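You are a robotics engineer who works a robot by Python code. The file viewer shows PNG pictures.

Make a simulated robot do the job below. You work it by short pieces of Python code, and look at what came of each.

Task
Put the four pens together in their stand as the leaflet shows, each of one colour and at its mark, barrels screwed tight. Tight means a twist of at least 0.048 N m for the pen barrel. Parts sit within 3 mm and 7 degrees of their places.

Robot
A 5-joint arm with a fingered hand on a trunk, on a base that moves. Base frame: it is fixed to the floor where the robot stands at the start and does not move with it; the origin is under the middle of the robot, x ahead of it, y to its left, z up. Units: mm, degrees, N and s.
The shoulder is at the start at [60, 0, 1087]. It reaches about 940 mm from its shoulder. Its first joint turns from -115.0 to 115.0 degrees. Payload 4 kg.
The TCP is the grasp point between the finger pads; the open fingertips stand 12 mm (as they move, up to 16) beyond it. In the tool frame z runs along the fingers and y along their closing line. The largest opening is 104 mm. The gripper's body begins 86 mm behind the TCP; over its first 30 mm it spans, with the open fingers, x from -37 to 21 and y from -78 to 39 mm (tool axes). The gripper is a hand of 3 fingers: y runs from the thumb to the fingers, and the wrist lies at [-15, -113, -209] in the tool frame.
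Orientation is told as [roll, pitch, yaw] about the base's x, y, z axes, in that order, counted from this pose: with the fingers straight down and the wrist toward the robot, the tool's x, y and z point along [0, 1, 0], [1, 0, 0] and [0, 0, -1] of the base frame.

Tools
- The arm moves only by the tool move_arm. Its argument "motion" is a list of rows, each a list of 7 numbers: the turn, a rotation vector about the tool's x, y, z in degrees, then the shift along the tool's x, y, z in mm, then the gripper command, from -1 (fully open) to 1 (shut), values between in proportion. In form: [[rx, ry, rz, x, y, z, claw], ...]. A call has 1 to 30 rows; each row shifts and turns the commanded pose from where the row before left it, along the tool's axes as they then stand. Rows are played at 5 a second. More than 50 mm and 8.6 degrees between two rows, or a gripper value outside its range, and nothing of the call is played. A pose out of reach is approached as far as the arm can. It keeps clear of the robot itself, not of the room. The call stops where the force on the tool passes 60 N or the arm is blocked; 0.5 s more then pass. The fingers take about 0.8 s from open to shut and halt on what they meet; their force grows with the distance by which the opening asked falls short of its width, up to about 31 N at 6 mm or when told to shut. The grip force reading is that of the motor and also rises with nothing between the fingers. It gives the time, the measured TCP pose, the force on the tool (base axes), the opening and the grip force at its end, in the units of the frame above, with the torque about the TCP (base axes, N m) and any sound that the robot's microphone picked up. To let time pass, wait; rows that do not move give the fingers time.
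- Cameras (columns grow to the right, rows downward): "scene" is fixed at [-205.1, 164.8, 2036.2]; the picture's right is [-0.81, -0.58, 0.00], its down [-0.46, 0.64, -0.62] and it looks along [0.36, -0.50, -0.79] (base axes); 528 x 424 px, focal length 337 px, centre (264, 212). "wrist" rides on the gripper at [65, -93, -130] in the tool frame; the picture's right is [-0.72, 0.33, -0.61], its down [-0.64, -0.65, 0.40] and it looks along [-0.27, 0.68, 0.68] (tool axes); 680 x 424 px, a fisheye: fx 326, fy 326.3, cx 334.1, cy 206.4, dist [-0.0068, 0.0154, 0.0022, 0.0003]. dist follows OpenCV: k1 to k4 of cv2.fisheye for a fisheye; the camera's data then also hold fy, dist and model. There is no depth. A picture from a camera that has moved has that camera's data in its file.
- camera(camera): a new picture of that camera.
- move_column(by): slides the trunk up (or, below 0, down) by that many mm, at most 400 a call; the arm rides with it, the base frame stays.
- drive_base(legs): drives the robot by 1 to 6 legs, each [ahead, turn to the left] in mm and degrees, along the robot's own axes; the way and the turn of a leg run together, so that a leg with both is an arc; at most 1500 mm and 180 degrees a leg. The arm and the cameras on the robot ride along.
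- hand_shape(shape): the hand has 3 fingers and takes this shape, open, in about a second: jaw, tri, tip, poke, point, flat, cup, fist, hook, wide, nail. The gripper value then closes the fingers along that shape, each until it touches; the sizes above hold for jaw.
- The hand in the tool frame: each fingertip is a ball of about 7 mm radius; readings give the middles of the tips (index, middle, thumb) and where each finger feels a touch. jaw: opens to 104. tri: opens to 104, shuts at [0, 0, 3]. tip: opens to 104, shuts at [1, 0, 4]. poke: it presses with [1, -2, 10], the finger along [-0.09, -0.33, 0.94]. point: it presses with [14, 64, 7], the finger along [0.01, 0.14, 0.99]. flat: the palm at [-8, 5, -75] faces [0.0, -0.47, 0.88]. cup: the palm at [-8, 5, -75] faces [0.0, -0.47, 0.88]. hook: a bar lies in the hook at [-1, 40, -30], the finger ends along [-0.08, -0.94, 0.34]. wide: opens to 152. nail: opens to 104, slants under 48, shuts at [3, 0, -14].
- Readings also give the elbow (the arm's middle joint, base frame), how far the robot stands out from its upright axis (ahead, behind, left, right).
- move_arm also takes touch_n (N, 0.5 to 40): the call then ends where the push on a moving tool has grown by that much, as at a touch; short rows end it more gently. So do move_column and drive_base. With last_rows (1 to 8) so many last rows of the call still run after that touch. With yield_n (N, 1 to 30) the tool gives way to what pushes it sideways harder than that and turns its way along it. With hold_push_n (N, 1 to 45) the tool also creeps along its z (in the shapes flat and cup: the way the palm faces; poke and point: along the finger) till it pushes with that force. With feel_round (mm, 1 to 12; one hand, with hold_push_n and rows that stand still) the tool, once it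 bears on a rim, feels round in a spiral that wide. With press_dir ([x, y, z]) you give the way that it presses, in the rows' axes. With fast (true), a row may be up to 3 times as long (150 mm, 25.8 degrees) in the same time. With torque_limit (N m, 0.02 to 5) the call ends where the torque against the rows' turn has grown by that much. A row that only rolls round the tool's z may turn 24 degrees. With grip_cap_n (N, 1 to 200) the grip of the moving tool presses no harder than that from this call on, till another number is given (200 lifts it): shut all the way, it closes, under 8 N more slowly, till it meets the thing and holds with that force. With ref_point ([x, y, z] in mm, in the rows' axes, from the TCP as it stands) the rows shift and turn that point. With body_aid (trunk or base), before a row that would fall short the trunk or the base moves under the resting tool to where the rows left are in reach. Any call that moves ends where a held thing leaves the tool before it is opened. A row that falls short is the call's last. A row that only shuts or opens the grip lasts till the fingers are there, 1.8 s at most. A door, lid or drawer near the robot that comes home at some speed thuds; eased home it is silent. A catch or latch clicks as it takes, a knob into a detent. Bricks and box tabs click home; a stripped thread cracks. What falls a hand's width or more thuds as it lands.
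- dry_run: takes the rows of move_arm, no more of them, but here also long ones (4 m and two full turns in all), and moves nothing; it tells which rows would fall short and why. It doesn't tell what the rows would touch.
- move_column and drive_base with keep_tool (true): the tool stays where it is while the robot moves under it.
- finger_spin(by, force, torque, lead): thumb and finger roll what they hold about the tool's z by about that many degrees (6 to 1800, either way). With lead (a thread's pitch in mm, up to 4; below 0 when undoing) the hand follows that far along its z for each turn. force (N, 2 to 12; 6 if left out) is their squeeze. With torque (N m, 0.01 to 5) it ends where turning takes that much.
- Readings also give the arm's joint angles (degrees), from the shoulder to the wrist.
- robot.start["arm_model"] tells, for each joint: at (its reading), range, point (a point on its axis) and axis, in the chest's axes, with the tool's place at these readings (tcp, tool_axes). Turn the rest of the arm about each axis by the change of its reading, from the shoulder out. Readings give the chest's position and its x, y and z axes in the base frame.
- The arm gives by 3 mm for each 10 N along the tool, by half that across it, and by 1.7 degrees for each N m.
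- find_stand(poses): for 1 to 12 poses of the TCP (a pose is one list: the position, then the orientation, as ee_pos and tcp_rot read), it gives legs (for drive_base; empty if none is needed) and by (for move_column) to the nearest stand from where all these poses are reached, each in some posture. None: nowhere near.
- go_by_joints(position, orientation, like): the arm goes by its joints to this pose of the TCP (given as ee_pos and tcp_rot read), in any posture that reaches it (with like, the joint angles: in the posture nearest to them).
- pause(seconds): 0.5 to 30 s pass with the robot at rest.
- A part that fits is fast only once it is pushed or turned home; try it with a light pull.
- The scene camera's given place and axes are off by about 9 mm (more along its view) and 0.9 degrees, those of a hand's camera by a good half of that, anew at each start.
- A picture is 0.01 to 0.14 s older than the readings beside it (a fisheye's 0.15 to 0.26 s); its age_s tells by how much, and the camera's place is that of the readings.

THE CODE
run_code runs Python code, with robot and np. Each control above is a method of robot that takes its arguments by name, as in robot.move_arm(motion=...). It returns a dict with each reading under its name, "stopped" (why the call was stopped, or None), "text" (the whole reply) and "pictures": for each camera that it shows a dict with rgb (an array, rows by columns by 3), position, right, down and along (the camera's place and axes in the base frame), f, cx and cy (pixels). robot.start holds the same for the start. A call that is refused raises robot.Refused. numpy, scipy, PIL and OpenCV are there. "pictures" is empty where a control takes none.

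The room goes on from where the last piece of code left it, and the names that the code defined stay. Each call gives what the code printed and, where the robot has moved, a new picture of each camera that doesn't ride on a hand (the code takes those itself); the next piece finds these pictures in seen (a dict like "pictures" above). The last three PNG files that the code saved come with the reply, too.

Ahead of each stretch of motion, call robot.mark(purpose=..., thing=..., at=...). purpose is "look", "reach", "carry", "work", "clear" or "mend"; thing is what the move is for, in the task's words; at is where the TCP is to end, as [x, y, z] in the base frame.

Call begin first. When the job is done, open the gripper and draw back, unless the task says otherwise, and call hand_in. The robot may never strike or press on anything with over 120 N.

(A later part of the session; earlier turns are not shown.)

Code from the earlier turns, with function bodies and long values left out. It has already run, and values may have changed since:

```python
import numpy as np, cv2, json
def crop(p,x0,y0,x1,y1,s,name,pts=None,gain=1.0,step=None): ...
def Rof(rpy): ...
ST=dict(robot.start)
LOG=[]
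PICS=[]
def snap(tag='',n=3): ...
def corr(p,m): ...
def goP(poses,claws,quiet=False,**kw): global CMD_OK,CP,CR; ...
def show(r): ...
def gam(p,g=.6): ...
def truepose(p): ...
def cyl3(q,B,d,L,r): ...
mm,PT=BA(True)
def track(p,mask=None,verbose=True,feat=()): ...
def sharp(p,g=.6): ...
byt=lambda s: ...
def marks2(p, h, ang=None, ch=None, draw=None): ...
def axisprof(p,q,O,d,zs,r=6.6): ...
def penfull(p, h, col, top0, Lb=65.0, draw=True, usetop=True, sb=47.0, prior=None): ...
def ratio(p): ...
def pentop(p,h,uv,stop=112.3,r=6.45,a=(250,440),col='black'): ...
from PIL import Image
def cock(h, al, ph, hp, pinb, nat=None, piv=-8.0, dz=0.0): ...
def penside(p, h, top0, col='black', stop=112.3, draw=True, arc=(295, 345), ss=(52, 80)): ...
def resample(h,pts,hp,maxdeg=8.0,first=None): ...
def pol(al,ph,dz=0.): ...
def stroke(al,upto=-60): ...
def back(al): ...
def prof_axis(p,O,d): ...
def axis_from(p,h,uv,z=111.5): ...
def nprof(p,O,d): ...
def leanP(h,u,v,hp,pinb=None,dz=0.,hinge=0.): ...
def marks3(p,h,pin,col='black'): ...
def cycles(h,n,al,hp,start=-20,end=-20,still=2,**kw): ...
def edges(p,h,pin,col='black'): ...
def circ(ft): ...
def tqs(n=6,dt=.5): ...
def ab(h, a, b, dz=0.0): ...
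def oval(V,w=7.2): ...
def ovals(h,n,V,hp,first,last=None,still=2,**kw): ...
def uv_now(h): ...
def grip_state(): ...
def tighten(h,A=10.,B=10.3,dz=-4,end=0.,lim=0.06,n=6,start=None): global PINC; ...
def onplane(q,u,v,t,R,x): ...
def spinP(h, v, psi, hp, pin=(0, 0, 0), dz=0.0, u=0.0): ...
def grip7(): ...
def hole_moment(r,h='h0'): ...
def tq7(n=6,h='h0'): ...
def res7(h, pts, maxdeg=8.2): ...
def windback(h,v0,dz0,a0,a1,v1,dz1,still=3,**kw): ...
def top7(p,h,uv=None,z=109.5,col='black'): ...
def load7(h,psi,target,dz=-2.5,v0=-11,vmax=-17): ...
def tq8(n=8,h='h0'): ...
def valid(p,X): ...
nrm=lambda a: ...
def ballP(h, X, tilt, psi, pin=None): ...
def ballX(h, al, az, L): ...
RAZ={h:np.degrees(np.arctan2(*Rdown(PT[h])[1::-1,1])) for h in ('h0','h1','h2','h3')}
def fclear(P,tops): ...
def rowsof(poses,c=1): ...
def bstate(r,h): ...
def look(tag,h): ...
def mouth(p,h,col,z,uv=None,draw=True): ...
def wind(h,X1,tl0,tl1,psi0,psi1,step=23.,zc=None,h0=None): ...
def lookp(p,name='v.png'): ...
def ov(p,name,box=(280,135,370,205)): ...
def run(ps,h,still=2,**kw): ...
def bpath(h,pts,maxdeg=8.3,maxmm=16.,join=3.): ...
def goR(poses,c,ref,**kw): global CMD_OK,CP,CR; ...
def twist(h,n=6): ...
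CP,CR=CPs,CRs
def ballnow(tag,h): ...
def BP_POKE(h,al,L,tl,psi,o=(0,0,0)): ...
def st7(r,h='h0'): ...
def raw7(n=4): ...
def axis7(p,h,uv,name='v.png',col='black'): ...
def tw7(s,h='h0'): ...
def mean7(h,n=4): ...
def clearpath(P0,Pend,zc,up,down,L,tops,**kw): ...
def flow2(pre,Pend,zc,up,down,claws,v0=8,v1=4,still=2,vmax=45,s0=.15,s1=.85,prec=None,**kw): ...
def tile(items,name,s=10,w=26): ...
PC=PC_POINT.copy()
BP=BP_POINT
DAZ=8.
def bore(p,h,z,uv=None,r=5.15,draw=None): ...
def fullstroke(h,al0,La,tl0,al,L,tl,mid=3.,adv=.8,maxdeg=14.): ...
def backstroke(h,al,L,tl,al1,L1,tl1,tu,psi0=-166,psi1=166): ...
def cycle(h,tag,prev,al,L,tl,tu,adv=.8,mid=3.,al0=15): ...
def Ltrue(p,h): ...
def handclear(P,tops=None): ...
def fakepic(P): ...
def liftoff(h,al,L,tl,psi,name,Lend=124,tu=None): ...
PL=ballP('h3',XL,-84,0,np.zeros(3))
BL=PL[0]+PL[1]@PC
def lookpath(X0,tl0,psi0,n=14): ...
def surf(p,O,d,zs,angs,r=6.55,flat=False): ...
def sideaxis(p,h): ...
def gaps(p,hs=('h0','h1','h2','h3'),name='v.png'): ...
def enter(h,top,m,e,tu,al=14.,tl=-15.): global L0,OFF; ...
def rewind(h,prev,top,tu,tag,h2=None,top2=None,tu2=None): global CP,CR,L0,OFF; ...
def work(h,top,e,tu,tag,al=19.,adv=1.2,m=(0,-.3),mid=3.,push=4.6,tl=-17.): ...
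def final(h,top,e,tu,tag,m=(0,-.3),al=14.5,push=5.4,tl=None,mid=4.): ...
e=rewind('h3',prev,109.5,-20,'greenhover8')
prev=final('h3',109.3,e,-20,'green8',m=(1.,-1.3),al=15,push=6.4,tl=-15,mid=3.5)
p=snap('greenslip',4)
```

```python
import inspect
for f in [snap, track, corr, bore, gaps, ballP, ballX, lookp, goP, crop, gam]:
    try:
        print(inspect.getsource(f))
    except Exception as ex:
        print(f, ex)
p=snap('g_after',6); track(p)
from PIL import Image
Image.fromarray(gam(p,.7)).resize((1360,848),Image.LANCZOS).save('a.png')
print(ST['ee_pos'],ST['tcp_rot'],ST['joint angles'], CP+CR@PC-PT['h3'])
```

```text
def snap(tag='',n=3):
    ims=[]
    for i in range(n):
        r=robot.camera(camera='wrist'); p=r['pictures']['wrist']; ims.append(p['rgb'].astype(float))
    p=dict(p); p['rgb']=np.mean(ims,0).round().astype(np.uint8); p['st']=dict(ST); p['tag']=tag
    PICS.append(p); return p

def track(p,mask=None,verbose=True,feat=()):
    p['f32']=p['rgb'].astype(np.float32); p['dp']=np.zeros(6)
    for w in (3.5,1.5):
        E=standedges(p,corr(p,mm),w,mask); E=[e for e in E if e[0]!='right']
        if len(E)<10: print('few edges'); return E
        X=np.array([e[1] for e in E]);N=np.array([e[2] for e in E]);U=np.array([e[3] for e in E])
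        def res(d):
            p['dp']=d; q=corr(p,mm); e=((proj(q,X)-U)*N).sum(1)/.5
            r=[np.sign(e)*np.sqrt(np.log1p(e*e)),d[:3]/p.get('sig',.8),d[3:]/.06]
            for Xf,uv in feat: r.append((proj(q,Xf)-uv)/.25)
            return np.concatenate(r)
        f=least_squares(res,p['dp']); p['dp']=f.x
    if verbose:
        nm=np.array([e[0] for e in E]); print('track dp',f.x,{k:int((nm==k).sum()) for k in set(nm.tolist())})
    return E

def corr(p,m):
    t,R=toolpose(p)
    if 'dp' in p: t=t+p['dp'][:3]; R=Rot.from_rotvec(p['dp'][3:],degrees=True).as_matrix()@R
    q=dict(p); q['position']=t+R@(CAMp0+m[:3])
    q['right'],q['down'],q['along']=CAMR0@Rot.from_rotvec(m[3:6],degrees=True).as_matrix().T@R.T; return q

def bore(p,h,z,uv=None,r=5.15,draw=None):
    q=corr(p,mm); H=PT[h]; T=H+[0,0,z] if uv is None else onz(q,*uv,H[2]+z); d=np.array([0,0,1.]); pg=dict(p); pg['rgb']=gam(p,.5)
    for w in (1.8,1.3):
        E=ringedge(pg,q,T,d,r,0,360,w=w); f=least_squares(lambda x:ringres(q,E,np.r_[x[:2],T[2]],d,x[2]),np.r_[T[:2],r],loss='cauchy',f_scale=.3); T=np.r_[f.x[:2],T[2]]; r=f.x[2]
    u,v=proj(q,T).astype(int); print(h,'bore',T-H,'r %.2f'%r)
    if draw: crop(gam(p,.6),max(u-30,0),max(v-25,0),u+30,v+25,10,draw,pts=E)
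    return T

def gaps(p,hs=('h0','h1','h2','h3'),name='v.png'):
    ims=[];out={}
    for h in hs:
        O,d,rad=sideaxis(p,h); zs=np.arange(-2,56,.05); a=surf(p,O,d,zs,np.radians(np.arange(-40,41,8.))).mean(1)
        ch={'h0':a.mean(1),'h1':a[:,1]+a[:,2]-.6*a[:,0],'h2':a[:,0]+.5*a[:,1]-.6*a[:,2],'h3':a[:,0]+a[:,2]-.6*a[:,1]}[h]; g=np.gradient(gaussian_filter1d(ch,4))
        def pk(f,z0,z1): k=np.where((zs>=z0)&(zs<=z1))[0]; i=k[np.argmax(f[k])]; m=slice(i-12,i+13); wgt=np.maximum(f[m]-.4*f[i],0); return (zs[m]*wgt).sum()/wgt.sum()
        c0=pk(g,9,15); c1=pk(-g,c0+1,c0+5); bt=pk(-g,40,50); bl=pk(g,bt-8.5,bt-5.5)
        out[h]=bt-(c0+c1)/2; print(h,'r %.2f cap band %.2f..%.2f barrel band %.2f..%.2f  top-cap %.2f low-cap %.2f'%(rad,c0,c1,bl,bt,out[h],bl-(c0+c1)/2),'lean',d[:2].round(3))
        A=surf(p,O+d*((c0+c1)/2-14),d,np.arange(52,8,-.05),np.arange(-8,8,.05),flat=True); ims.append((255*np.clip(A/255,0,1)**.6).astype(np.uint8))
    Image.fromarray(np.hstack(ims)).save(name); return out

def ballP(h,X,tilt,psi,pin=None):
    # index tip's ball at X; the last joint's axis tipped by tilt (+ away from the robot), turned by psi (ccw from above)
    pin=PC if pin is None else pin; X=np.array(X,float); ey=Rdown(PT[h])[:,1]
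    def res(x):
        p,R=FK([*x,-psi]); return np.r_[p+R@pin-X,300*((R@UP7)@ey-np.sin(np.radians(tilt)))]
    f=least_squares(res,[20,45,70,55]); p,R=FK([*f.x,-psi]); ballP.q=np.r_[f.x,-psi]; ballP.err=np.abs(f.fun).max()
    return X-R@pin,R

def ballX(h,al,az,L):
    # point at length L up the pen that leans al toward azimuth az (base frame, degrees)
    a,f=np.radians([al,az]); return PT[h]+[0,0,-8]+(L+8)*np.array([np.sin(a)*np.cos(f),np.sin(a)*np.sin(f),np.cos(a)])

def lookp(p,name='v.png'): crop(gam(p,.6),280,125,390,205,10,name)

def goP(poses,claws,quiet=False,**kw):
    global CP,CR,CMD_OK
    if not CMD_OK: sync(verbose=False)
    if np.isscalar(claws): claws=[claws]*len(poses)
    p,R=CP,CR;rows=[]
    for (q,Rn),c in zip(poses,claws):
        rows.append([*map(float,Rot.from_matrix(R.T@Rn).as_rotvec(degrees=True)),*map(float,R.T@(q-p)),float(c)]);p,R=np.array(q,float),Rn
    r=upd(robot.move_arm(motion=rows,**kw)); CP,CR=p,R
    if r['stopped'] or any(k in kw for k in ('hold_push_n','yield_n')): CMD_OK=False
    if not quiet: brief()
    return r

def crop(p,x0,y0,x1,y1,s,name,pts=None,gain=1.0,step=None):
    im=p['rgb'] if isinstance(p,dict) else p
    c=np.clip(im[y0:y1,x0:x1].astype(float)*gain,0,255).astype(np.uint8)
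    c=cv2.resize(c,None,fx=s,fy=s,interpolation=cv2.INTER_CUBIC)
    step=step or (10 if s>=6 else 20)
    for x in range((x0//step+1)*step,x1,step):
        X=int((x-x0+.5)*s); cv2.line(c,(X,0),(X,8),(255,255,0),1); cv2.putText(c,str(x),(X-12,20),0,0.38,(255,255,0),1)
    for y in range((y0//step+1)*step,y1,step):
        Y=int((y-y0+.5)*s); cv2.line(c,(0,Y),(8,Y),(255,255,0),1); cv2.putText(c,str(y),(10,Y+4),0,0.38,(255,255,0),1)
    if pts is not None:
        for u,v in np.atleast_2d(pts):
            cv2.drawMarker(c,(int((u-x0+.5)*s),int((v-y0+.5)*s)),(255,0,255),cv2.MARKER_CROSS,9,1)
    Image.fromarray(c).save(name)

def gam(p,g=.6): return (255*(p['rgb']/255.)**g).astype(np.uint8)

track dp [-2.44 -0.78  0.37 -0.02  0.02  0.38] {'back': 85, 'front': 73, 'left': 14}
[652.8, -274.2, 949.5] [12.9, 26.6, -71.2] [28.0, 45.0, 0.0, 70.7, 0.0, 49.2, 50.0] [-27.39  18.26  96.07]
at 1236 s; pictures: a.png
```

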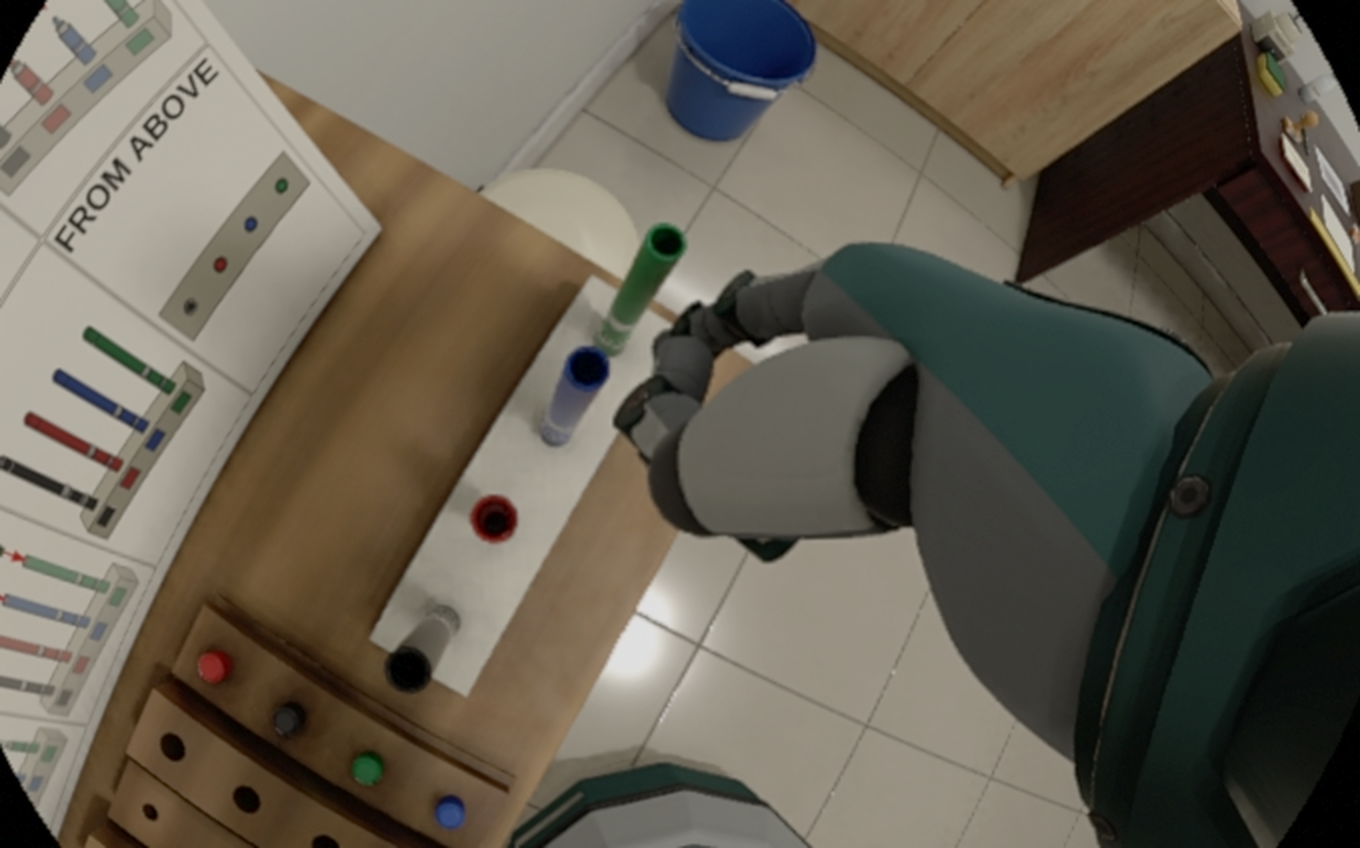

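```python
T3=bore(p,'h3',109.5,(333,121),draw='a.png'); T2=bore(p,'h2',109.5,(293,183)); T1=bore(p,'h1',109.5,(247,259)); T0=bore(p,'h0',109.5,(204,334))
print(BL, PL, DAZ, RAZ)
```

```text
h3 bore [ -0.37  -1.76 109.5 ] r 4.89
h2 bore [ -0.09  -1.96 109.5 ] r 5.10
h1 bore [  0.42  -0.2  109.5 ] r 5.02
h0 bore [  0.85  -0.01 109.5 ] r 5.13
[ 671.46 -351.51  930.76] (array([ 628.81, -340.33,  883.83]), array([[ 0.53,  0.56,  0.63],
       [ 0.85, -0.36, -0.4 ],
       [ 0.  ,  0.74, -0.67]])) 8.0 {'h0': np.float64(-19.893792242166942), 'h1': np.float64(-23.1511056142766), 'h2': np.float64(-26.084540630972096), 'h3': np.float64(-28.727728897934494)}
at 1236 s; pictures: a.png
```

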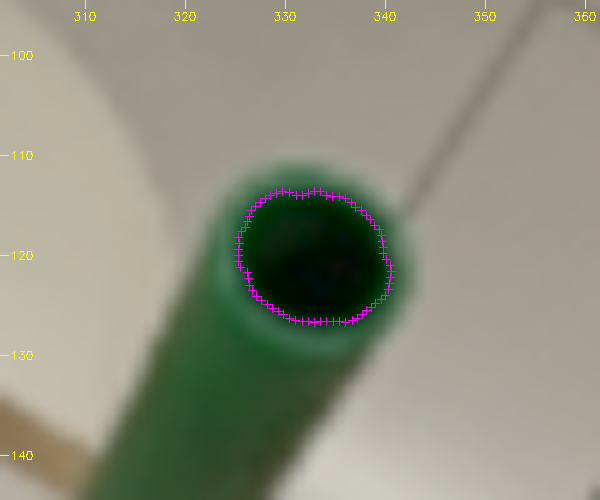

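```python
mg=np.array([-.1,-1.3])
keep=(CP,CR)
ps=[(CP+[0,0,z],CR) for z in (5,14,24)]
CP,CR=ps[-1]
X1=PT['h3']+[mg[0],mg[1],109.3+12.5]
pw=wind('h3',X1,-15,-20,-50,166,step=21.,zc=PT['h3'][2]+128)
CP,CR=keep
ps+=pw+[pw[-1]]*3
print(len(ps),[ (np.linalg.norm(x[:3]).round(0),np.linalg.norm(x[3:6]).round(0)) for x in np.array(rowsof(ps))])
print([ (P[0]+P[1]@PC-PT['h3']).round(0).tolist() for P in ps])
```

```text
18 [(np.float64(0.0), np.float64(5.0)), (np.float64(0.0), np.float64(9.0)), (np.float64(0.0), np.float64(10.0)), (np.float64(10.0), np.float64(9.0)), (np.float64(19.0), np.float64(17.0)), (np.float64(19.0), np.float64(18.0)), (np.float64(19.0), np.float64(20.0)), (np.float64(19.0), np.float64(22.0)), (np.float64(20.0), np.float64(23.0)), (np.float64(20.0), np.float64(22.0)), (np.float64(20.0), np.float64(21.0)), (np.float64(20.0), np.float64(19.0)), (np.float64(20.0), np.float64(18.0)), (np.float64(20.0), np.float64(18.0)), (np.float64(11.0), np.float64(10.0)), (np.float64(0.0), np.float64(0.0)), (np.float64(0.0), np.float64(0.0)), (np.float64(0.0), np.float64(0.0))]
[[-27.0, 18.0, 101.0], [-27.0, 18.0, 110.0], [-27.0, 18.0, 120.0], [-27.0, 18.0, 123.0], [-25.0, 17.0, 124.0], [-22.0, 14.0, 126.0], [-18.0, 11.0, 127.0], [-13.0, 8.0, 127.0], [-9.0, 5.0, 127.0], [-5.0, 2.0, 127.0], [-2.0, -0.0, 127.0], [-0.0, -1.0, 126.0], [-0.0, -1.0, 124.0], [-0.0, -1.0, 122.0], [-0.0, -1.0, 122.0], [-0.0, -1.0, 122.0], [-0.0, -1.0, 122.0], [-0.0, -1.0, 122.0]]
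at 1236 s; pictures: none, as the robot has not moved
```

```python
robot.mark(purpose='mend',thing='green barrel',at=[float(v) for v in ps[-1][0]])
r=goP(ps,1,fast=True,quiet=True); bstate(r,'h3')
p,e=ballnow('g_re','h3'); q=corr(p,mm)
crop(gam(p,.6),290,125,370,195,10,'v.png',pts=cyl3(q,PT['h3']+[mg[0],mg[1],109.3],np.array([0,0,1.]),0,6.55)); print(e)
```

```text
q7 -166 lean 2.5 L 122.2 Fax 0.0 Flat 0.2 M 0.04 twist 0.006 tip [14.  62.9  0.3] touch None None None
track dp [ 0.09  0.4  -0.58 -0.   -0.    0.04] {'back': 15, 'front': 98, 'left': 16}
ball true [  1.36  -3.91 121.91] finger [14.0, 62.9, 0.3] cmd [ -0.1  -1.3 121.8]
[ 1.46 -2.61  0.11]
at 1240 s; pictures: scene, v.png
```

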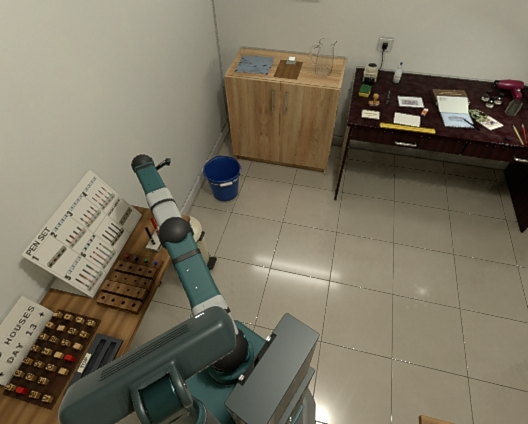

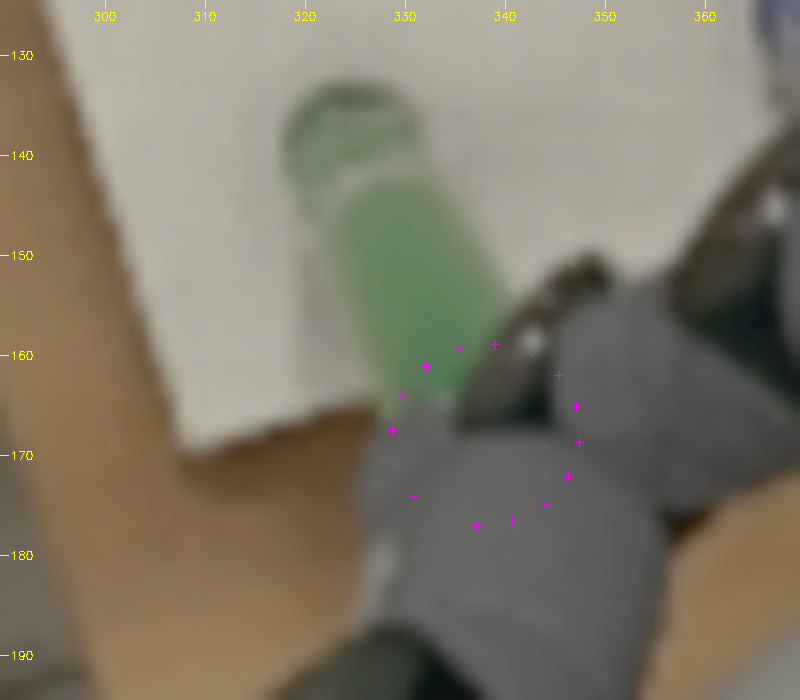

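```python
robot.mark(purpose='work',thing='green barrel',at=[float(v) for v in BP('h3',14,105,-15,-166)[0]])
Fa,M=enter('h3',109.3,mg,e,-20,al=13.5,tl=-15.)
p=snap('g_in',3); Ltrue(p,'h3'); lookp(p); print(np.array(ST['touch'][0])-np.array(ST['fingertips'][0]) if ST.get('touch') and ST['touch'][0] else None)
```

```text
q7 -166 lean 8.9 L 117.5 Fax 18.5 Flat 4.5 M 0.62 twist -0.000 tip [13.8 57.5  3.4] touch [15.7, 62.2, 8.4] None None
g_in lean 9.4  ball-rise 115.9 touch-rise 109.1
[1.9 4.7 5. ]
at 1243 s; pictures: scene, v.png
```

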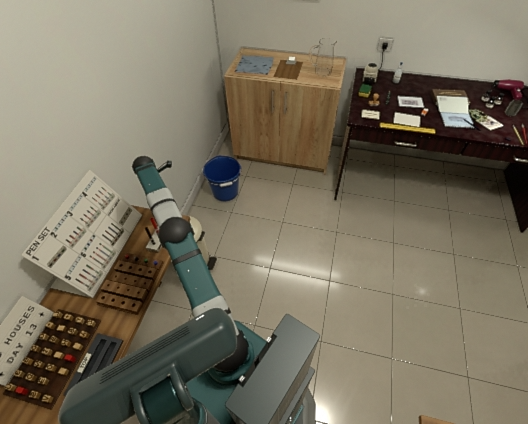

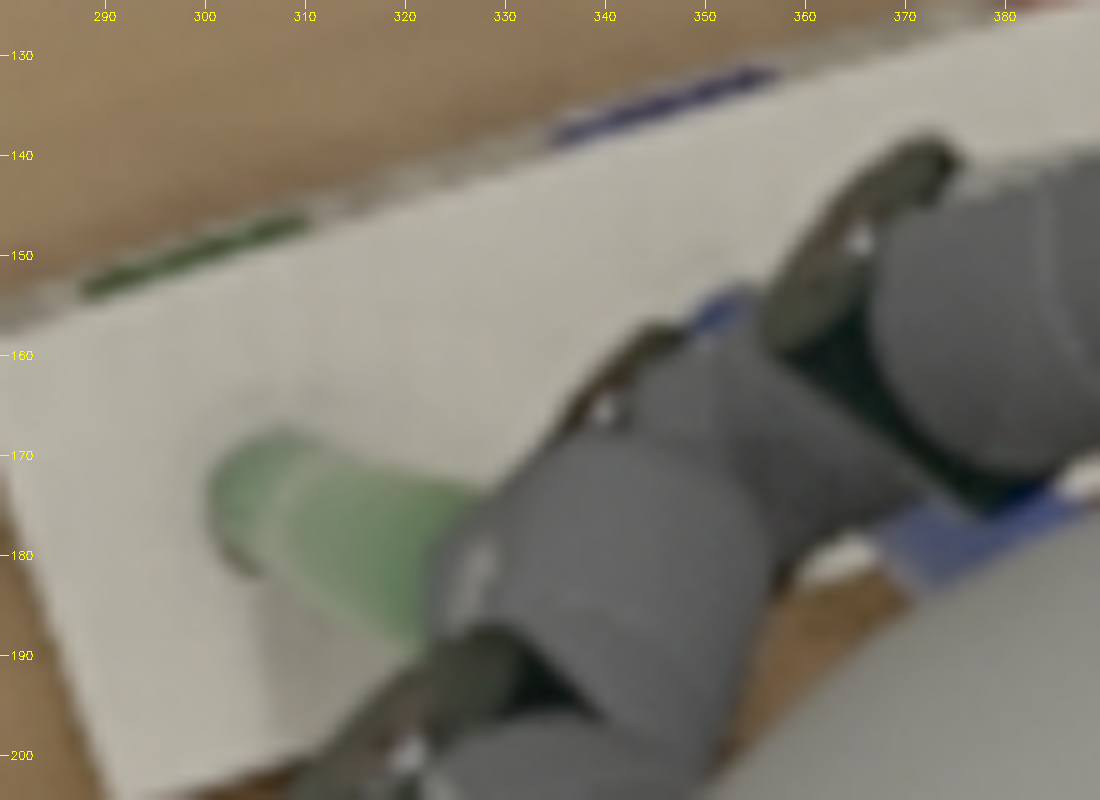

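```python
print(type(LOG),len(LOG)); 
x=LOG[-1]; print(type(x), x.keys() if isinstance(x,dict) else x)
for pp in PICS[-45:]:
    s=pp['st']
    if s.get('shape')=='point' and s.get('touch') and s['touch'][0] is not None and s['joint angles'][6]<-160:
        R=Rof(s['tcp_rot']); t=np.array(s['ee_pos']); c=np.array(s['fingertips'][0]); X=t+R@c
        h=min(('h0','h1','h2','h3'),key=lambda k:np.linalg.norm((X-PT[k])[:2])); v=X-PT[h]+[0,0,8]; d=v/np.linalg.norm(v)
        o=np.array(s['touch'][0])-c
        print(pp['tag'],h,'lean %.1f L %.1f'%(np.degrees(np.arccos(d[2])),np.linalg.norm(v)-8),'F',s['contact_force'],'tip',c,'off',o,'|o| %.1f'%np.linalg.norm(o),'off base',(R@o).round(1),'along',(R@o@d).round(1))
```

```text
<class 'list'> 659
<class 'dict'> dict_keys(['stopped', 'text', 'time', 'ee_pos', 'tcp_rot', 'contact_force', 'torque', 'gripper_width', 'finger_force', 'shape', 'fingertips', 'joint angles', 'elbow', 'trunk travel left (down, up)', 'robot x, y, heading', 'stands out', 'chest position', 'chest axes', 'pictures', 'arm_model', "joints allow a turn about the tool's z of", 'touch', 'stopped in row 7', 'mean force', 'stopped in row 9', 'stopped in row 11', 'stopped in row 5', 'stopped in row 3', 'stopped in row 10', 'stopped in row 6', 'heard', 'stopped in row 8', 'stopped in row 12', 'stopped in row 19', 'fingers rolled', 'strokes', 'stopped in row 16'])
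bluehover h2 lean 0.3 L 127.1 F [0.1, -0.1, 0.2] tip [13.8 62.9  0.3] off [-4.2 -3.1  2. ] |o| 5.6 off base [5.3 1.2 1.4] along 1.4
blue0 h2 lean 12.1 L 116.1 F [1.2, -0.9, 14.5] tip [12.8 60.2  1.5] off [-0.2  2.7 -0.3] |o| 2.7 off base [-1.3  1.4 -1.9] along -1.5
bluehover2 h2 lean 0.7 L 122.8 F [-0.3, -0.7, 0.3] tip [13.6 62.8  0.6] off [-2.8 -1.1  1.1] |o| 3.2 off base [2.9 1.3 0.3] along 0.3
blue2a h2 lean 11.9 L 113.5 F [0.1, -0.1, 15.4] tip [12.9 60.1  1.6] off [-0.4  2.6  0.1] |o| 2.6 off base [-0.9  1.3 -2.1] along -1.7
bluehover3 h2 lean 1.0 L 121.9 F [-0.1, -0.5, -0.2] tip [14.  62.3  0.2] off [-4.9 -1.7  1.5] |o| 5.4 off base [4.7 2.6 0.7] along 0.7
blue3a h2 lean 12.3 L 113.6 F [0.9, 0.3, 16.1] tip [13.7 59.7  1.8] off [-1.   3.2 -0.2] |o| 3.4 off base [-1.   2.2 -2.3] along -1.9
bluehover4 h2 lean 0.3 L 121.6 F [0.4, 0.3, -0.6] tip [12.9 63.1 -0.5] off [-4.1 -2.1  1.6] |o| 4.9 off base [4.5 1.7 0.8] along 0.9
blue4a h2 lean 12.8 L 115.7 F [1.8, -0.3, 13.1] tip [13.1 59.8  0.3] off [0.4 2.7 1.7] |o| 3.2 off base [-0.4  0.1 -3.2] along -3.0
bluehover5 h2 lean 0.4 L 122.4 F [-0.4, 0.7, -0.6] tip [13.9 62.9 -0.1] off [-9.8 -7.7  7.6] |o| 14.6 off base [14.4  1.4  1.7] along 1.7
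blue5a h2 lean 10.2 L 114.7 F [6.3, -1.1, 14.9] tip [12.6 57.1  1.2] off [1.9 4.3 1. ] |o| 4.8 off base [-2.5 -0.2 -4.1] along -3.6
bluehover6 h2 lean 0.8 L 120.8 F [-1.0, 0.0, -0.5] tip [13.4 62.9  0.1] off [-4.5 -2.5  3. ] |o| 6.0 off base [5.8 1.3 0.3] along 0.3
redhover5 h1 lean 2.2 L 119.9 F [-1.2, -0.2, 0.5] tip [14.7 63.3  0.7] off [-6.1 -3.9  2.6] |o| 7.7 off base [7.1 2.5 1.5] along 1.4
red5a h1 lean 12.6 L 115.1 F [0.0, 1.1, 17.5] tip [12.8 60.8  1. ] off [0.8 2.5 1. ] |o| 2.8 off base [-1.  -0.1 -2.6] along -2.3
redhover6 h1 lean 0.3 L 121.9 F [0.1, -0.3, 0.1] tip [12.3 62.8  0. ] off [-2.7  1.4  1.2] |o| 3.3 off base [ 1.5  2.3 -1.7] along -1.7
red6a h1 lean 12.2 L 113.5 F [1.0, 0.5, 14.8] tip [13.6 60.4  1.5] off [-0.4  2.6  0.7] |o| 2.7 off base [-0.6  1.1 -2.4] along -2.2
redhover7 h1 lean 1.3 L 122.0 F [0.9, -0.2, -0.5] tip [14.3 62.1  0.2] off [-5.7 -3.5  2.5] |o| 7.1 off base [6.6 2.4 1.3] along 1.3
redhover8 h1 lean 0.6 L 121.8 F [0.3, 0.7, -0.5] tip [11.4 62.4 -0.5] off [-2.5 -2.4  4.6] |o| 5.8 off base [ 5.6 -0.7 -1.1] along -1.1
blackhover5 h0 lean 1.7 L 120.7 F [0.8, 0.4, 0.2] tip [14.6 63.3 -0.3] off [-4.4 -2.7  1.9] |o| 5.5 off base [5.  2.2 1. ] along 0.9
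greenhover5 h3 lean 2.3 L 124.8 F [0.5, 0.0, 0.4] tip [14.5 62.7 -0.3] off [-4.7 -1.9  3.6] |o| 6.2 off base [ 6.1  1.1 -0. ] along -0.0
green5a h3 lean 11.7 L 116.0 F [0.5, 0.1, 13.5] tip [13.  59.6  1.1] off [-0.1  3.4  0.7] |o| 3.5 off base [-1.   1.2 -3.1] along -2.8
greenhover6 h3 lean 1.2 L 123.8 F [-0.4, -0.4, 0.2] tip [12.1 62.8 -0.2] off [-0.5  1.3  1.9] |o| 2.4 off base [ 1.1 -0.  -2.1] along -2.1
green6a h3 lean 12.7 L 113.6 F [0.3, 0.3, 14.2] tip [12.5 63.8  0.7] off [0.7 3.5 0.6] |o| 3.6 off base [-1.6  0.7 -3.2] along -2.7
greenhover7 h3 lean 2.1 L 123.1 F [-0.6, -0.1, 0.1] tip [13.9 62.6  0.7] off [-6.9 -1.9  2.7] |o| 7.6 off base [6.9 3.3 0.7] along 0.6
green7a h3 lean 9.4 L 114.7 F [4.5, -0.8, 15.0] tip [12.  56.9  2.3] off [2.  5.5 1.2] |o| 6.0 off base [-2.8  0.2 -5.3] along -4.8
greenhover8 h3 lean 1.6 L 120.7 F [-0.3, -0.2, 0.5] tip [14.5 63.6 -0.1] off [-6.6 -3.5  2.1] |o| 7.8 off base [6.9 2.7 2.3] along 2.3
g_re h3 lean 2.5 L 122.2 F [0.4, 0.5, -1.2] tip [14.  62.9  0.3] off [ 1.8 11.   1.6] |o| 11.3 off base [ -4.3   2.2 -10.2] along -10.3
g_in h3 lean 8.9 L 117.5 F [2.5, -1.0, 22.6] tip [13.8 57.5  3.4] off [1.9 4.7 5. ] |o| 7.1 off base [-0.2 -1.8 -6.9] along -6.8
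at 1243 s; pictures: none, as the robot has not moved
```

```python
for tl in (-20,-17,-15,-12):
    P=BP('h3',0,115,tl,166); R=P[1]
    print(tl,'nail',(R@np.array([4,5,6.])).round(1),'now',(R@np.array([1.9,4.7,5.])).round(1),'finger axis',(R@np.array([.01,.14,.99])).round(2),'ring',(R@np.array([0,2.7,.5])).round(1),ballP.err,ballP.q.round(0))
for s in LOG[-22:]:
    if s.get('touch') and s['touch'][0] is not None:
        R=Rof(s['tcp_rot']); t=np.array(s['ee_pos']); c=np.array(s['fingertips'][0]); X=t+R@c; v=X-PT['h3']+[0,0,8]
        o=np.array(s['touch'][0])-c
        print(round(s['time']),'q7',s['joint angles'][6],'X',(X-PT['h3']).round(1),'L %.1f'%(np.linalg.norm(v)-8),'F',s['contact_force'],'off',o.round(1),'base',(R@o).round(1))
q=corr(p,mm); t,R=truepose(p); b=t+R@np.array(p['st']['fingertips'][0]); print(b-PT['h3'])
d=(b-PT['h3']+[0,0,8]); d/=np.linalg.norm(d)
crop(gam(p,.6),280,145,370,215,12,'v.png',pts=np.vstack([cyl3(q,PT['h3']+[0,0,-8],d,z,6.55) for z in (8,40,70,117)]))
```

```text
-20 nail [-0.4 -4.  -7.8] now [ 0.4 -2.  -6.8] finger axis [ 0.61 -0.44 -0.66] ring [-0.7  0.8 -2.5] 3.410605131648481e-13 [  26.   57.   44.   59. -166.]
-17 nail [-0.7 -3.8 -7.9] now [ 0.1 -1.9 -6.9] finger axis [ 0.58 -0.42 -0.7 ] ring [-0.8  0.9 -2.5] 1.2599912224686705e-09 [  26.   62.   34.   67. -166.]
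-15 nail [-1.  -3.7 -7.9] now [-0.2 -1.8 -6.9] finger axis [ 0.56 -0.41 -0.72] ring [-0.9  0.9 -2.4] 2.2737367544323206e-13 [  26.   68.   22.   75. -166.]
-12 nail [-1.2 -3.6 -7.9] now [-0.4 -1.7 -6.9] finger axis [ 0.53 -0.4  -0.75] ring [-1.   1.  -2.4] 5.964636928369632 [  26.   73.   12.   81. -166.]
1161 q7 48.7 X [-59.7 103.9 110.2] L 160.3 F [5.0, -1.2, 19.4] off [-2.3  3.7 -0.8] base [-0.7 -4.1 -1.4]
1164 q7 164.8 X [-54.8 102.2 112. ] L 158.9 F [4.9, -1.1, 19.1] off [ 0.1  4.  -0.4] base [-2.9 -0.  -2.7]
1169 q7 -166.1 X [-54.7 136.  120.6] L 187.0 F [0.8, 0.4, 0.2] off [-4.4 -2.7  1.9] base [5.  2.2 1. ]
1172 q7 -165.8 X [-72.4 142.5 113.8] L 193.0 F [5.4, 1.3, 15.5] off [-1.7  6.2  0.4] base [-2.3  3.6 -4.8]
1174 q7 -78.4 X [-75.8 151.8 110.7] L 199.0 F [1.7, -5.3, 21.8] off [2.  3.5 0.8] base [ 0.2  2.8 -3. ]
1177 q7 49.1 X [-75.2 148.8 111.8] L 197.3 F [4.3, 0.5, 19.5] off [-1.6  3.3  1.7] base [-0.1 -2.4 -3.3]
1180 q7 165.3 X [-71.5 148.9 111. ] L 195.6 F [4.7, 0.6, 21.1] off [-0.6  2.7 -0.2] base [-1.9  0.5 -1.9]
1185 q7 -166.2 X [  0.8  -5.3 124.7] L 124.8 F [0.5, 0.0, 0.4] off [-4.7 -1.9  3.6] base [ 6.1  1.1 -0. ]
1188 q7 -166.2 X [-24.    7.2 113.4] L 116.0 F [0.5, 0.1, 13.5] off [-0.1  3.4  0.7] base [-1.   1.2 -3.1]
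1194 q7 165.5 X [-29.4  11.5 110.7] L 114.8 F [1.8, 0.7, 14.4] off [-1.6  3.5  1.3] base [-0.7  1.5 -3.7]
1199 q7 -166.2 X [  0.3  -2.8 123.7] L 123.8 F [-0.4, -0.4, 0.2] off [-0.5  1.3  1.9] base [ 1.1 -0.  -2.1]
1202 q7 -166.2 X [-25.5   8.4 110.6] L 113.6 F [0.3, 0.3, 14.2] off [0.7 3.5 0.6] base [-1.6  0.7 -3.2]
1208 q7 164.9 X [-19.4  10.5 112.3] L 114.3 F [4.2, -3.3, 16.5] off [-1.9  5.8 -0.3] base [-3.3  2.2 -4.7]
1213 q7 -166.1 X [  1.3  -4.6 123. ] L 123.1 F [-0.6, -0.1, 0.1] off [-6.9 -1.9  2.7] base [6.9 3.3 0.7]
1216 q7 -166.2 X [-19.6   4.6 113. ] L 114.7 F [4.5, -0.8, 15.0] off [2.  5.5 1.2] base [-2.8  0.2 -5.3]
1222 q7 165.1 X [-18.2   9.6 113.8] L 115.6 F [3.8, -3.1, 14.7] off [-0.9  6.3  0.2] base [-3.4  1.2 -5.3]
1227 q7 -166.3 X [  0.4  -3.6 120.7] L 120.7 F [-0.3, -0.2, 0.5] off [-6.6 -3.5  2.1] base [6.9 2.7 2.3]
1230 q7 -166.3 X [-20.6   4.6 116.5] L 118.3 F [3.3, -0.2, 18.7] off [4.5 4.4 6.8] base [-0.5 -4.8 -7.9]
1232 q7 -78.4 X [-20.8  11.6 115.6] L 117.9 F [-4.5, -8.0, 33.9] off [3.  5.5 3.8] base [ 0.8  2.6 -6.8]
1236 q7 50.0 X [-26.9  15.6  95. ] L 99.6 F [0.7, 0.5, 0.1] off [ 1.8 11.   1.6] base [ 5.  -8.1 -6. ]
1240 q7 -166.4 X [  1.3  -5.5 122.1] L 122.2 F [0.4, 0.5, -1.2] off [ 1.8 11.   1.6] base [ -4.3   2.2 -10.2]
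1243 q7 -166.3 X [-19.3   3.  116. ] L 117.5 F [2.5, -1.0, 22.6] off [1.9 4.7 5. ] base [-0.2 -1.8 -6.9]
[-20.31   2.83 115.37]
at 1243 s; pictures: v.png
```

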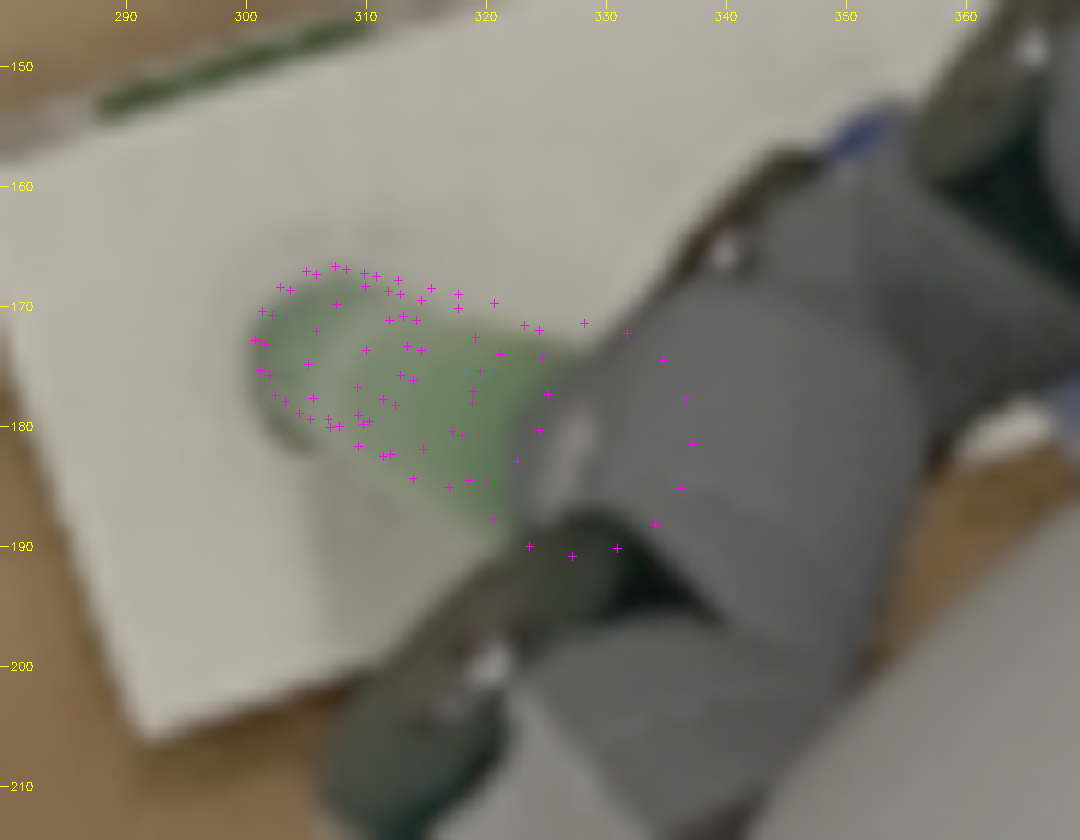

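```python
OFF=np.array([0,-.6,0.]); L0=111.
ps=bpath('h3',[(13.5,106.1,-15,166),(6,L0-2.5,-17.5,166),(0,L0-1,-20,166)],maxmm=16.); ps+=[ps[-1]]*2+[BP('h3',0,x,-20,166) for x in (L0+1.5,L0+5)]+[BP('h3',0,120,-20,166,(-.4,1.2,0)),BP('h3',0,121,-20,166,(-.8,3.2,0))]; ps+=[ps[-1]]*3
robot.mark(purpose='mend',thing='green barrel',at=[float(v) for v in ps[-1][0]]); r=goP(ps,1,quiet=True); bstate(r,'h3')
p,e=ballnow('g_re2','h3'); q=corr(p,mm)
crop(gam(p,.6),290,125,370,195,10,'v.png',pts=np.vstack([cyl3(q,PT['h3'],np.array([0,0,1.]),z,6.55) for z in (0,40,75,109.3)])); print(e)
```

```text
q7 -166 lean 0.8 L 120.5 Fax 1.3 Flat 0.1 M 0.03 twist 0.016 tip [13.2 63.3  0.1] touch None None None
track dp [ 0.32  0.75 -0.33  0.02  0.   -0.04] {'back': 16, 'front': 97, 'left': 16}
ball true [  1.49  -0.11 120.35] finger [13.2, 63.3, 0.1] cmd [ -0.8   2.6 121. ]
[ 2.29 -2.71 -0.65]
at 1246 s; pictures: scene, v.png
```

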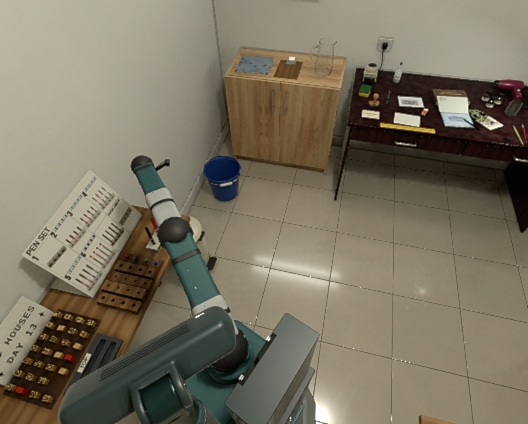

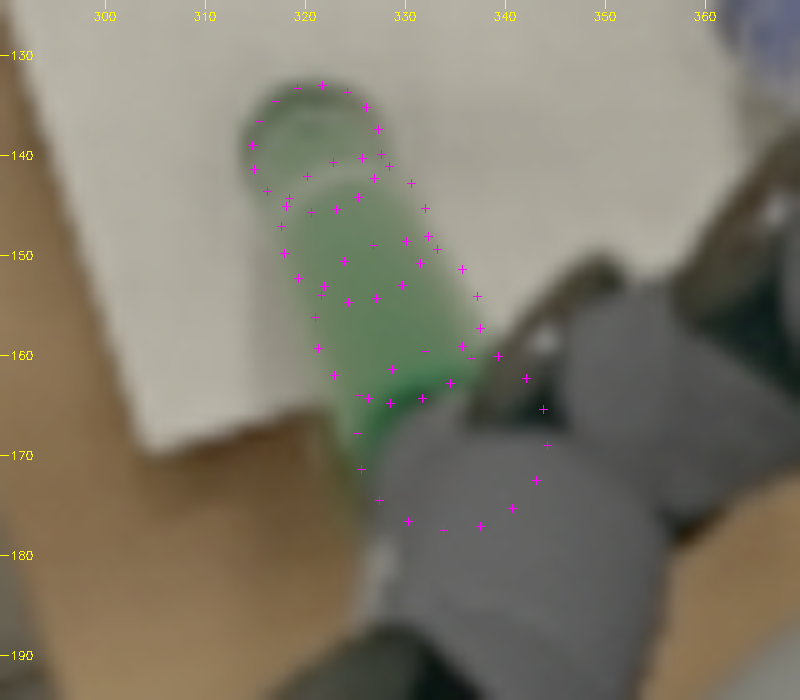

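```python
robot.mark(purpose='work',thing='green barrel',at=[float(v) for v in BP('h3',14,105,-15,-166)[0]])
Fa,M=enter('h3',109.3,(-.5,.6),e/.85*[.9,1,1],-20,al=13.5,tl=-15.)
p=snap('g_in2',3); Ltrue(p,'h3'); lookp(p); print(np.array(ST['touch'][0])-np.array(ST['fingertips'][0]))
```

```text
q7 -166 lean 8.4 L 114.5 Fax 12.5 Flat 6.0 M 0.70 twist -0.002 tip [12.2 56.5  1.6] touch [12.7, 61.0, 3.2] None None
g_in2 lean 8.8  ball-rise 113.0 touch-rise 108.8
[0.5 4.5 1.6]
at 1249 s; pictures: scene, v.png
```

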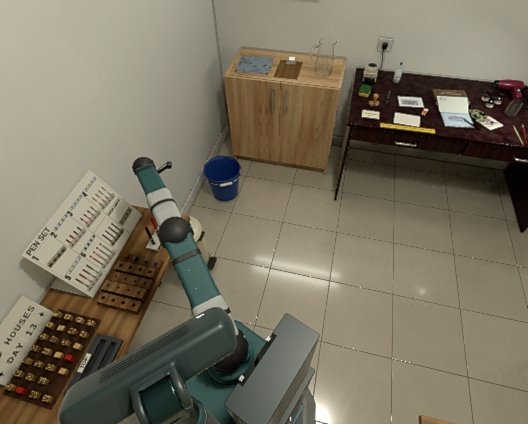

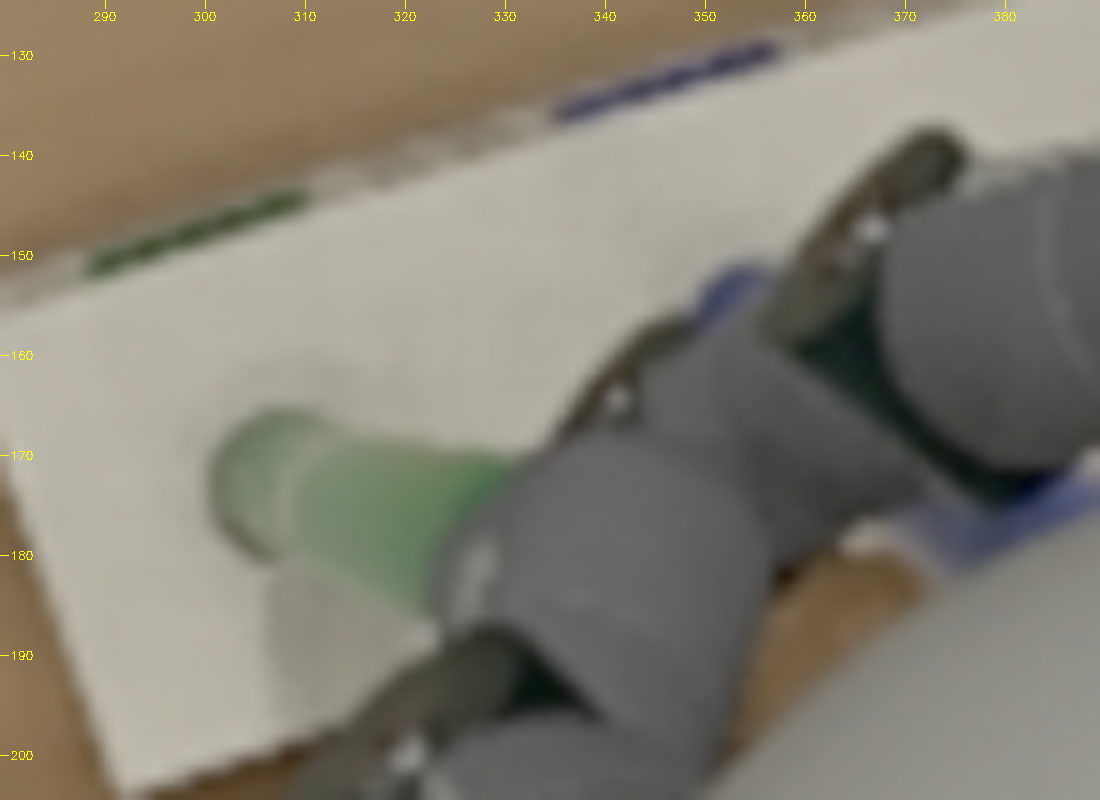

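```python
h='h3'; top=109.3; al=15.; push=6.0; tl=-15.; mid=3.5
ps=bpath(h,[(13.5,top-3.2,tl,166),(al,top-push+.5,tl,140),(al+.3*mid,top-push,tl,80)],maxdeg=12.,maxmm=20.); ok=run(ps,h,0,fast=True)
if ok and np.linalg.norm(ST['contact_force'])<27:
    ps=bpath(h,[(al+.3*mid,top-push,tl,80),(al+mid,top-push-1.4,tl,10),(al+.8*mid,top-push-1.6,tl,-50)],maxdeg=12.,maxmm=20.); ok=run(ps,h,0,fast=True)
    if ok and np.linalg.norm(ST['contact_force'])<27:
        ps=bpath(h,[(al+.8*mid,top-push-1.6,tl,-50),(al+.2*mid,top-push-.4,tl,-105),(al-.3,top-push,tl,-166)],maxdeg=12.,maxmm=20.); ok=run(ps,h,1,fast=True)
p=snap('g_fin',3); lookp(p); Ltrue(p,h); prev=(al-.3,top-push,tl); print(ok)
```

```text
q7 -78 lean 11.3 L 111.4 Fax 24.4 Flat 10.8 M 1.33 twist 0.049 tip [14.7 69.8 -2. ] touch [15.9, 72.2, -2.4] None None
  q7 49 lean 10.8 L 113.6 Fax 18.7 Flat 7.0 M 0.91 twist -0.002 tip [18.  61.4 -0.2] touch [14.7, 63.7, 1.4] None None
  q7 165 lean 9.1 L 111.7 Fax 16.5 Flat 6.9 M 0.83 twist 0.028 tip [ 9.1 57.7  3.9] touch [7.7, 60.0, 2.6] None None
g_fin lean 9.7  ball-rise 110.0 touch-rise 109.4
True
at 1257 s; pictures: scene, v.png
```

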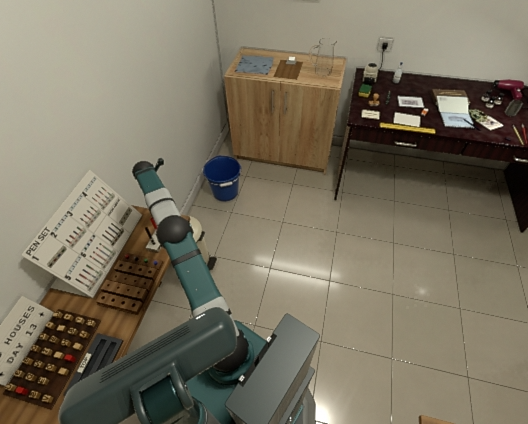

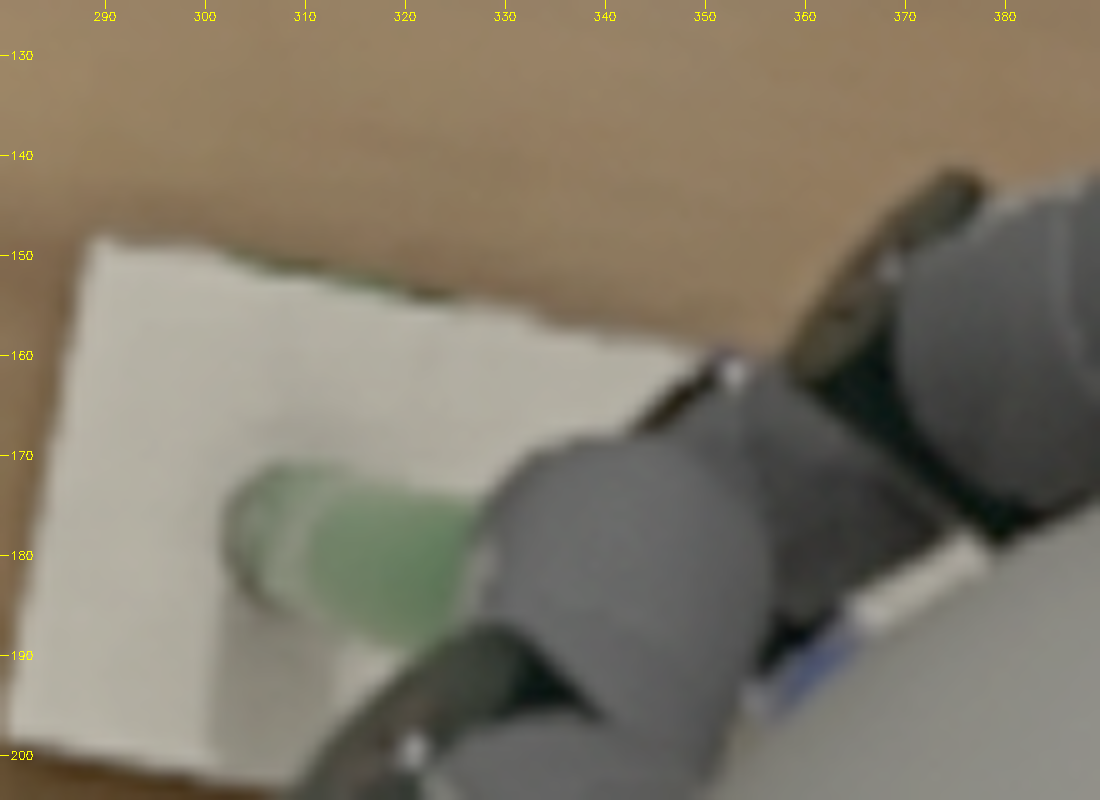

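```python
L0=111.; OFF=np.array([0,-.6,0.])
liftoff('h3',*prev,-166,'green barrel',tu=-19)
p,e=ballnow('g_out','h3')
ps=lookpath(CP+CR@PC,-19,-166)
print([ (np.linalg.norm(x[:3]).round(0),np.linalg.norm(x[3:6]).round(0)) for x in np.array(rowsof(ps))])
print([(P[0]+P[1]@PC-PT['h3']).round(0).tolist() for P in ps]); print([np.round(handclear(P),0).tolist() for P in ps])
```

```text
q7 166 lean 1.5 L 122.0 Fax 0.4 Flat 0.2 M 0.06 twist -0.027 tip [13.7 64.9 -0.6] touch None None None
track dp [-0.2  -0.08 -0.37 -0.    0.   -0.01] {'back': 9, 'front': 27}
ball true [  0.42  -2.54 122.88] finger [13.7, 64.9, -0.6] cmd [  0.   -0.6 124. ]
[(np.float64(3.0), np.float64(5.0)), (np.float64(8.0), np.float64(8.0)), (np.float64(12.0), np.float64(13.0)), (np.float64(15.0), np.float64(18.0)), (np.float64(18.0), np.float64(23.0)), (np.float64(19.0), np.float64(27.0)), (np.float64(20.0), np.float64(29.0)), (np.float64(20.0), np.float64(25.0)), (np.float64(19.0), np.float64(23.0)), (np.float64(17.0), np.float64(20.0)), (np.float64(14.0), np.float64(16.0)), (np.float64(9.0), np.float64(11.0)), (np.float64(5.0), np.float64(7.0)), (np.float64(2.0), np.float64(3.0))]
[[-2.0, -1.0, 128.0], [-6.0, -2.0, 132.0], [-12.0, -4.0, 134.0], [-18.0, -6.0, 134.0], [-25.0, -8.0, 132.0], [-32.0, -9.0, 128.0], [-37.0, -11.0, 122.0], [-39.0, -12.0, 120.0], [-40.0, -12.0, 116.0], [-40.0, -12.0, 112.0], [-40.0, -12.0, 108.0], [-40.0, -12.0, 105.0], [-40.0, -12.0, 103.0], [-40.0, -12.0, 102.0]]
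[[8.0, 949.0], [11.0, 953.0], [14.0, 955.0], [17.0, 955.0], [20.0, 953.0], [23.0, 949.0], [25.0, 943.0], [27.0, 940.0], [27.0, 937.0], [26.0, 933.0], [26.0, 925.0], [26.0, 898.0], [26.0, 877.0], [26.0, 869.0]]
at 1260 s; pictures: scene, v.png
```

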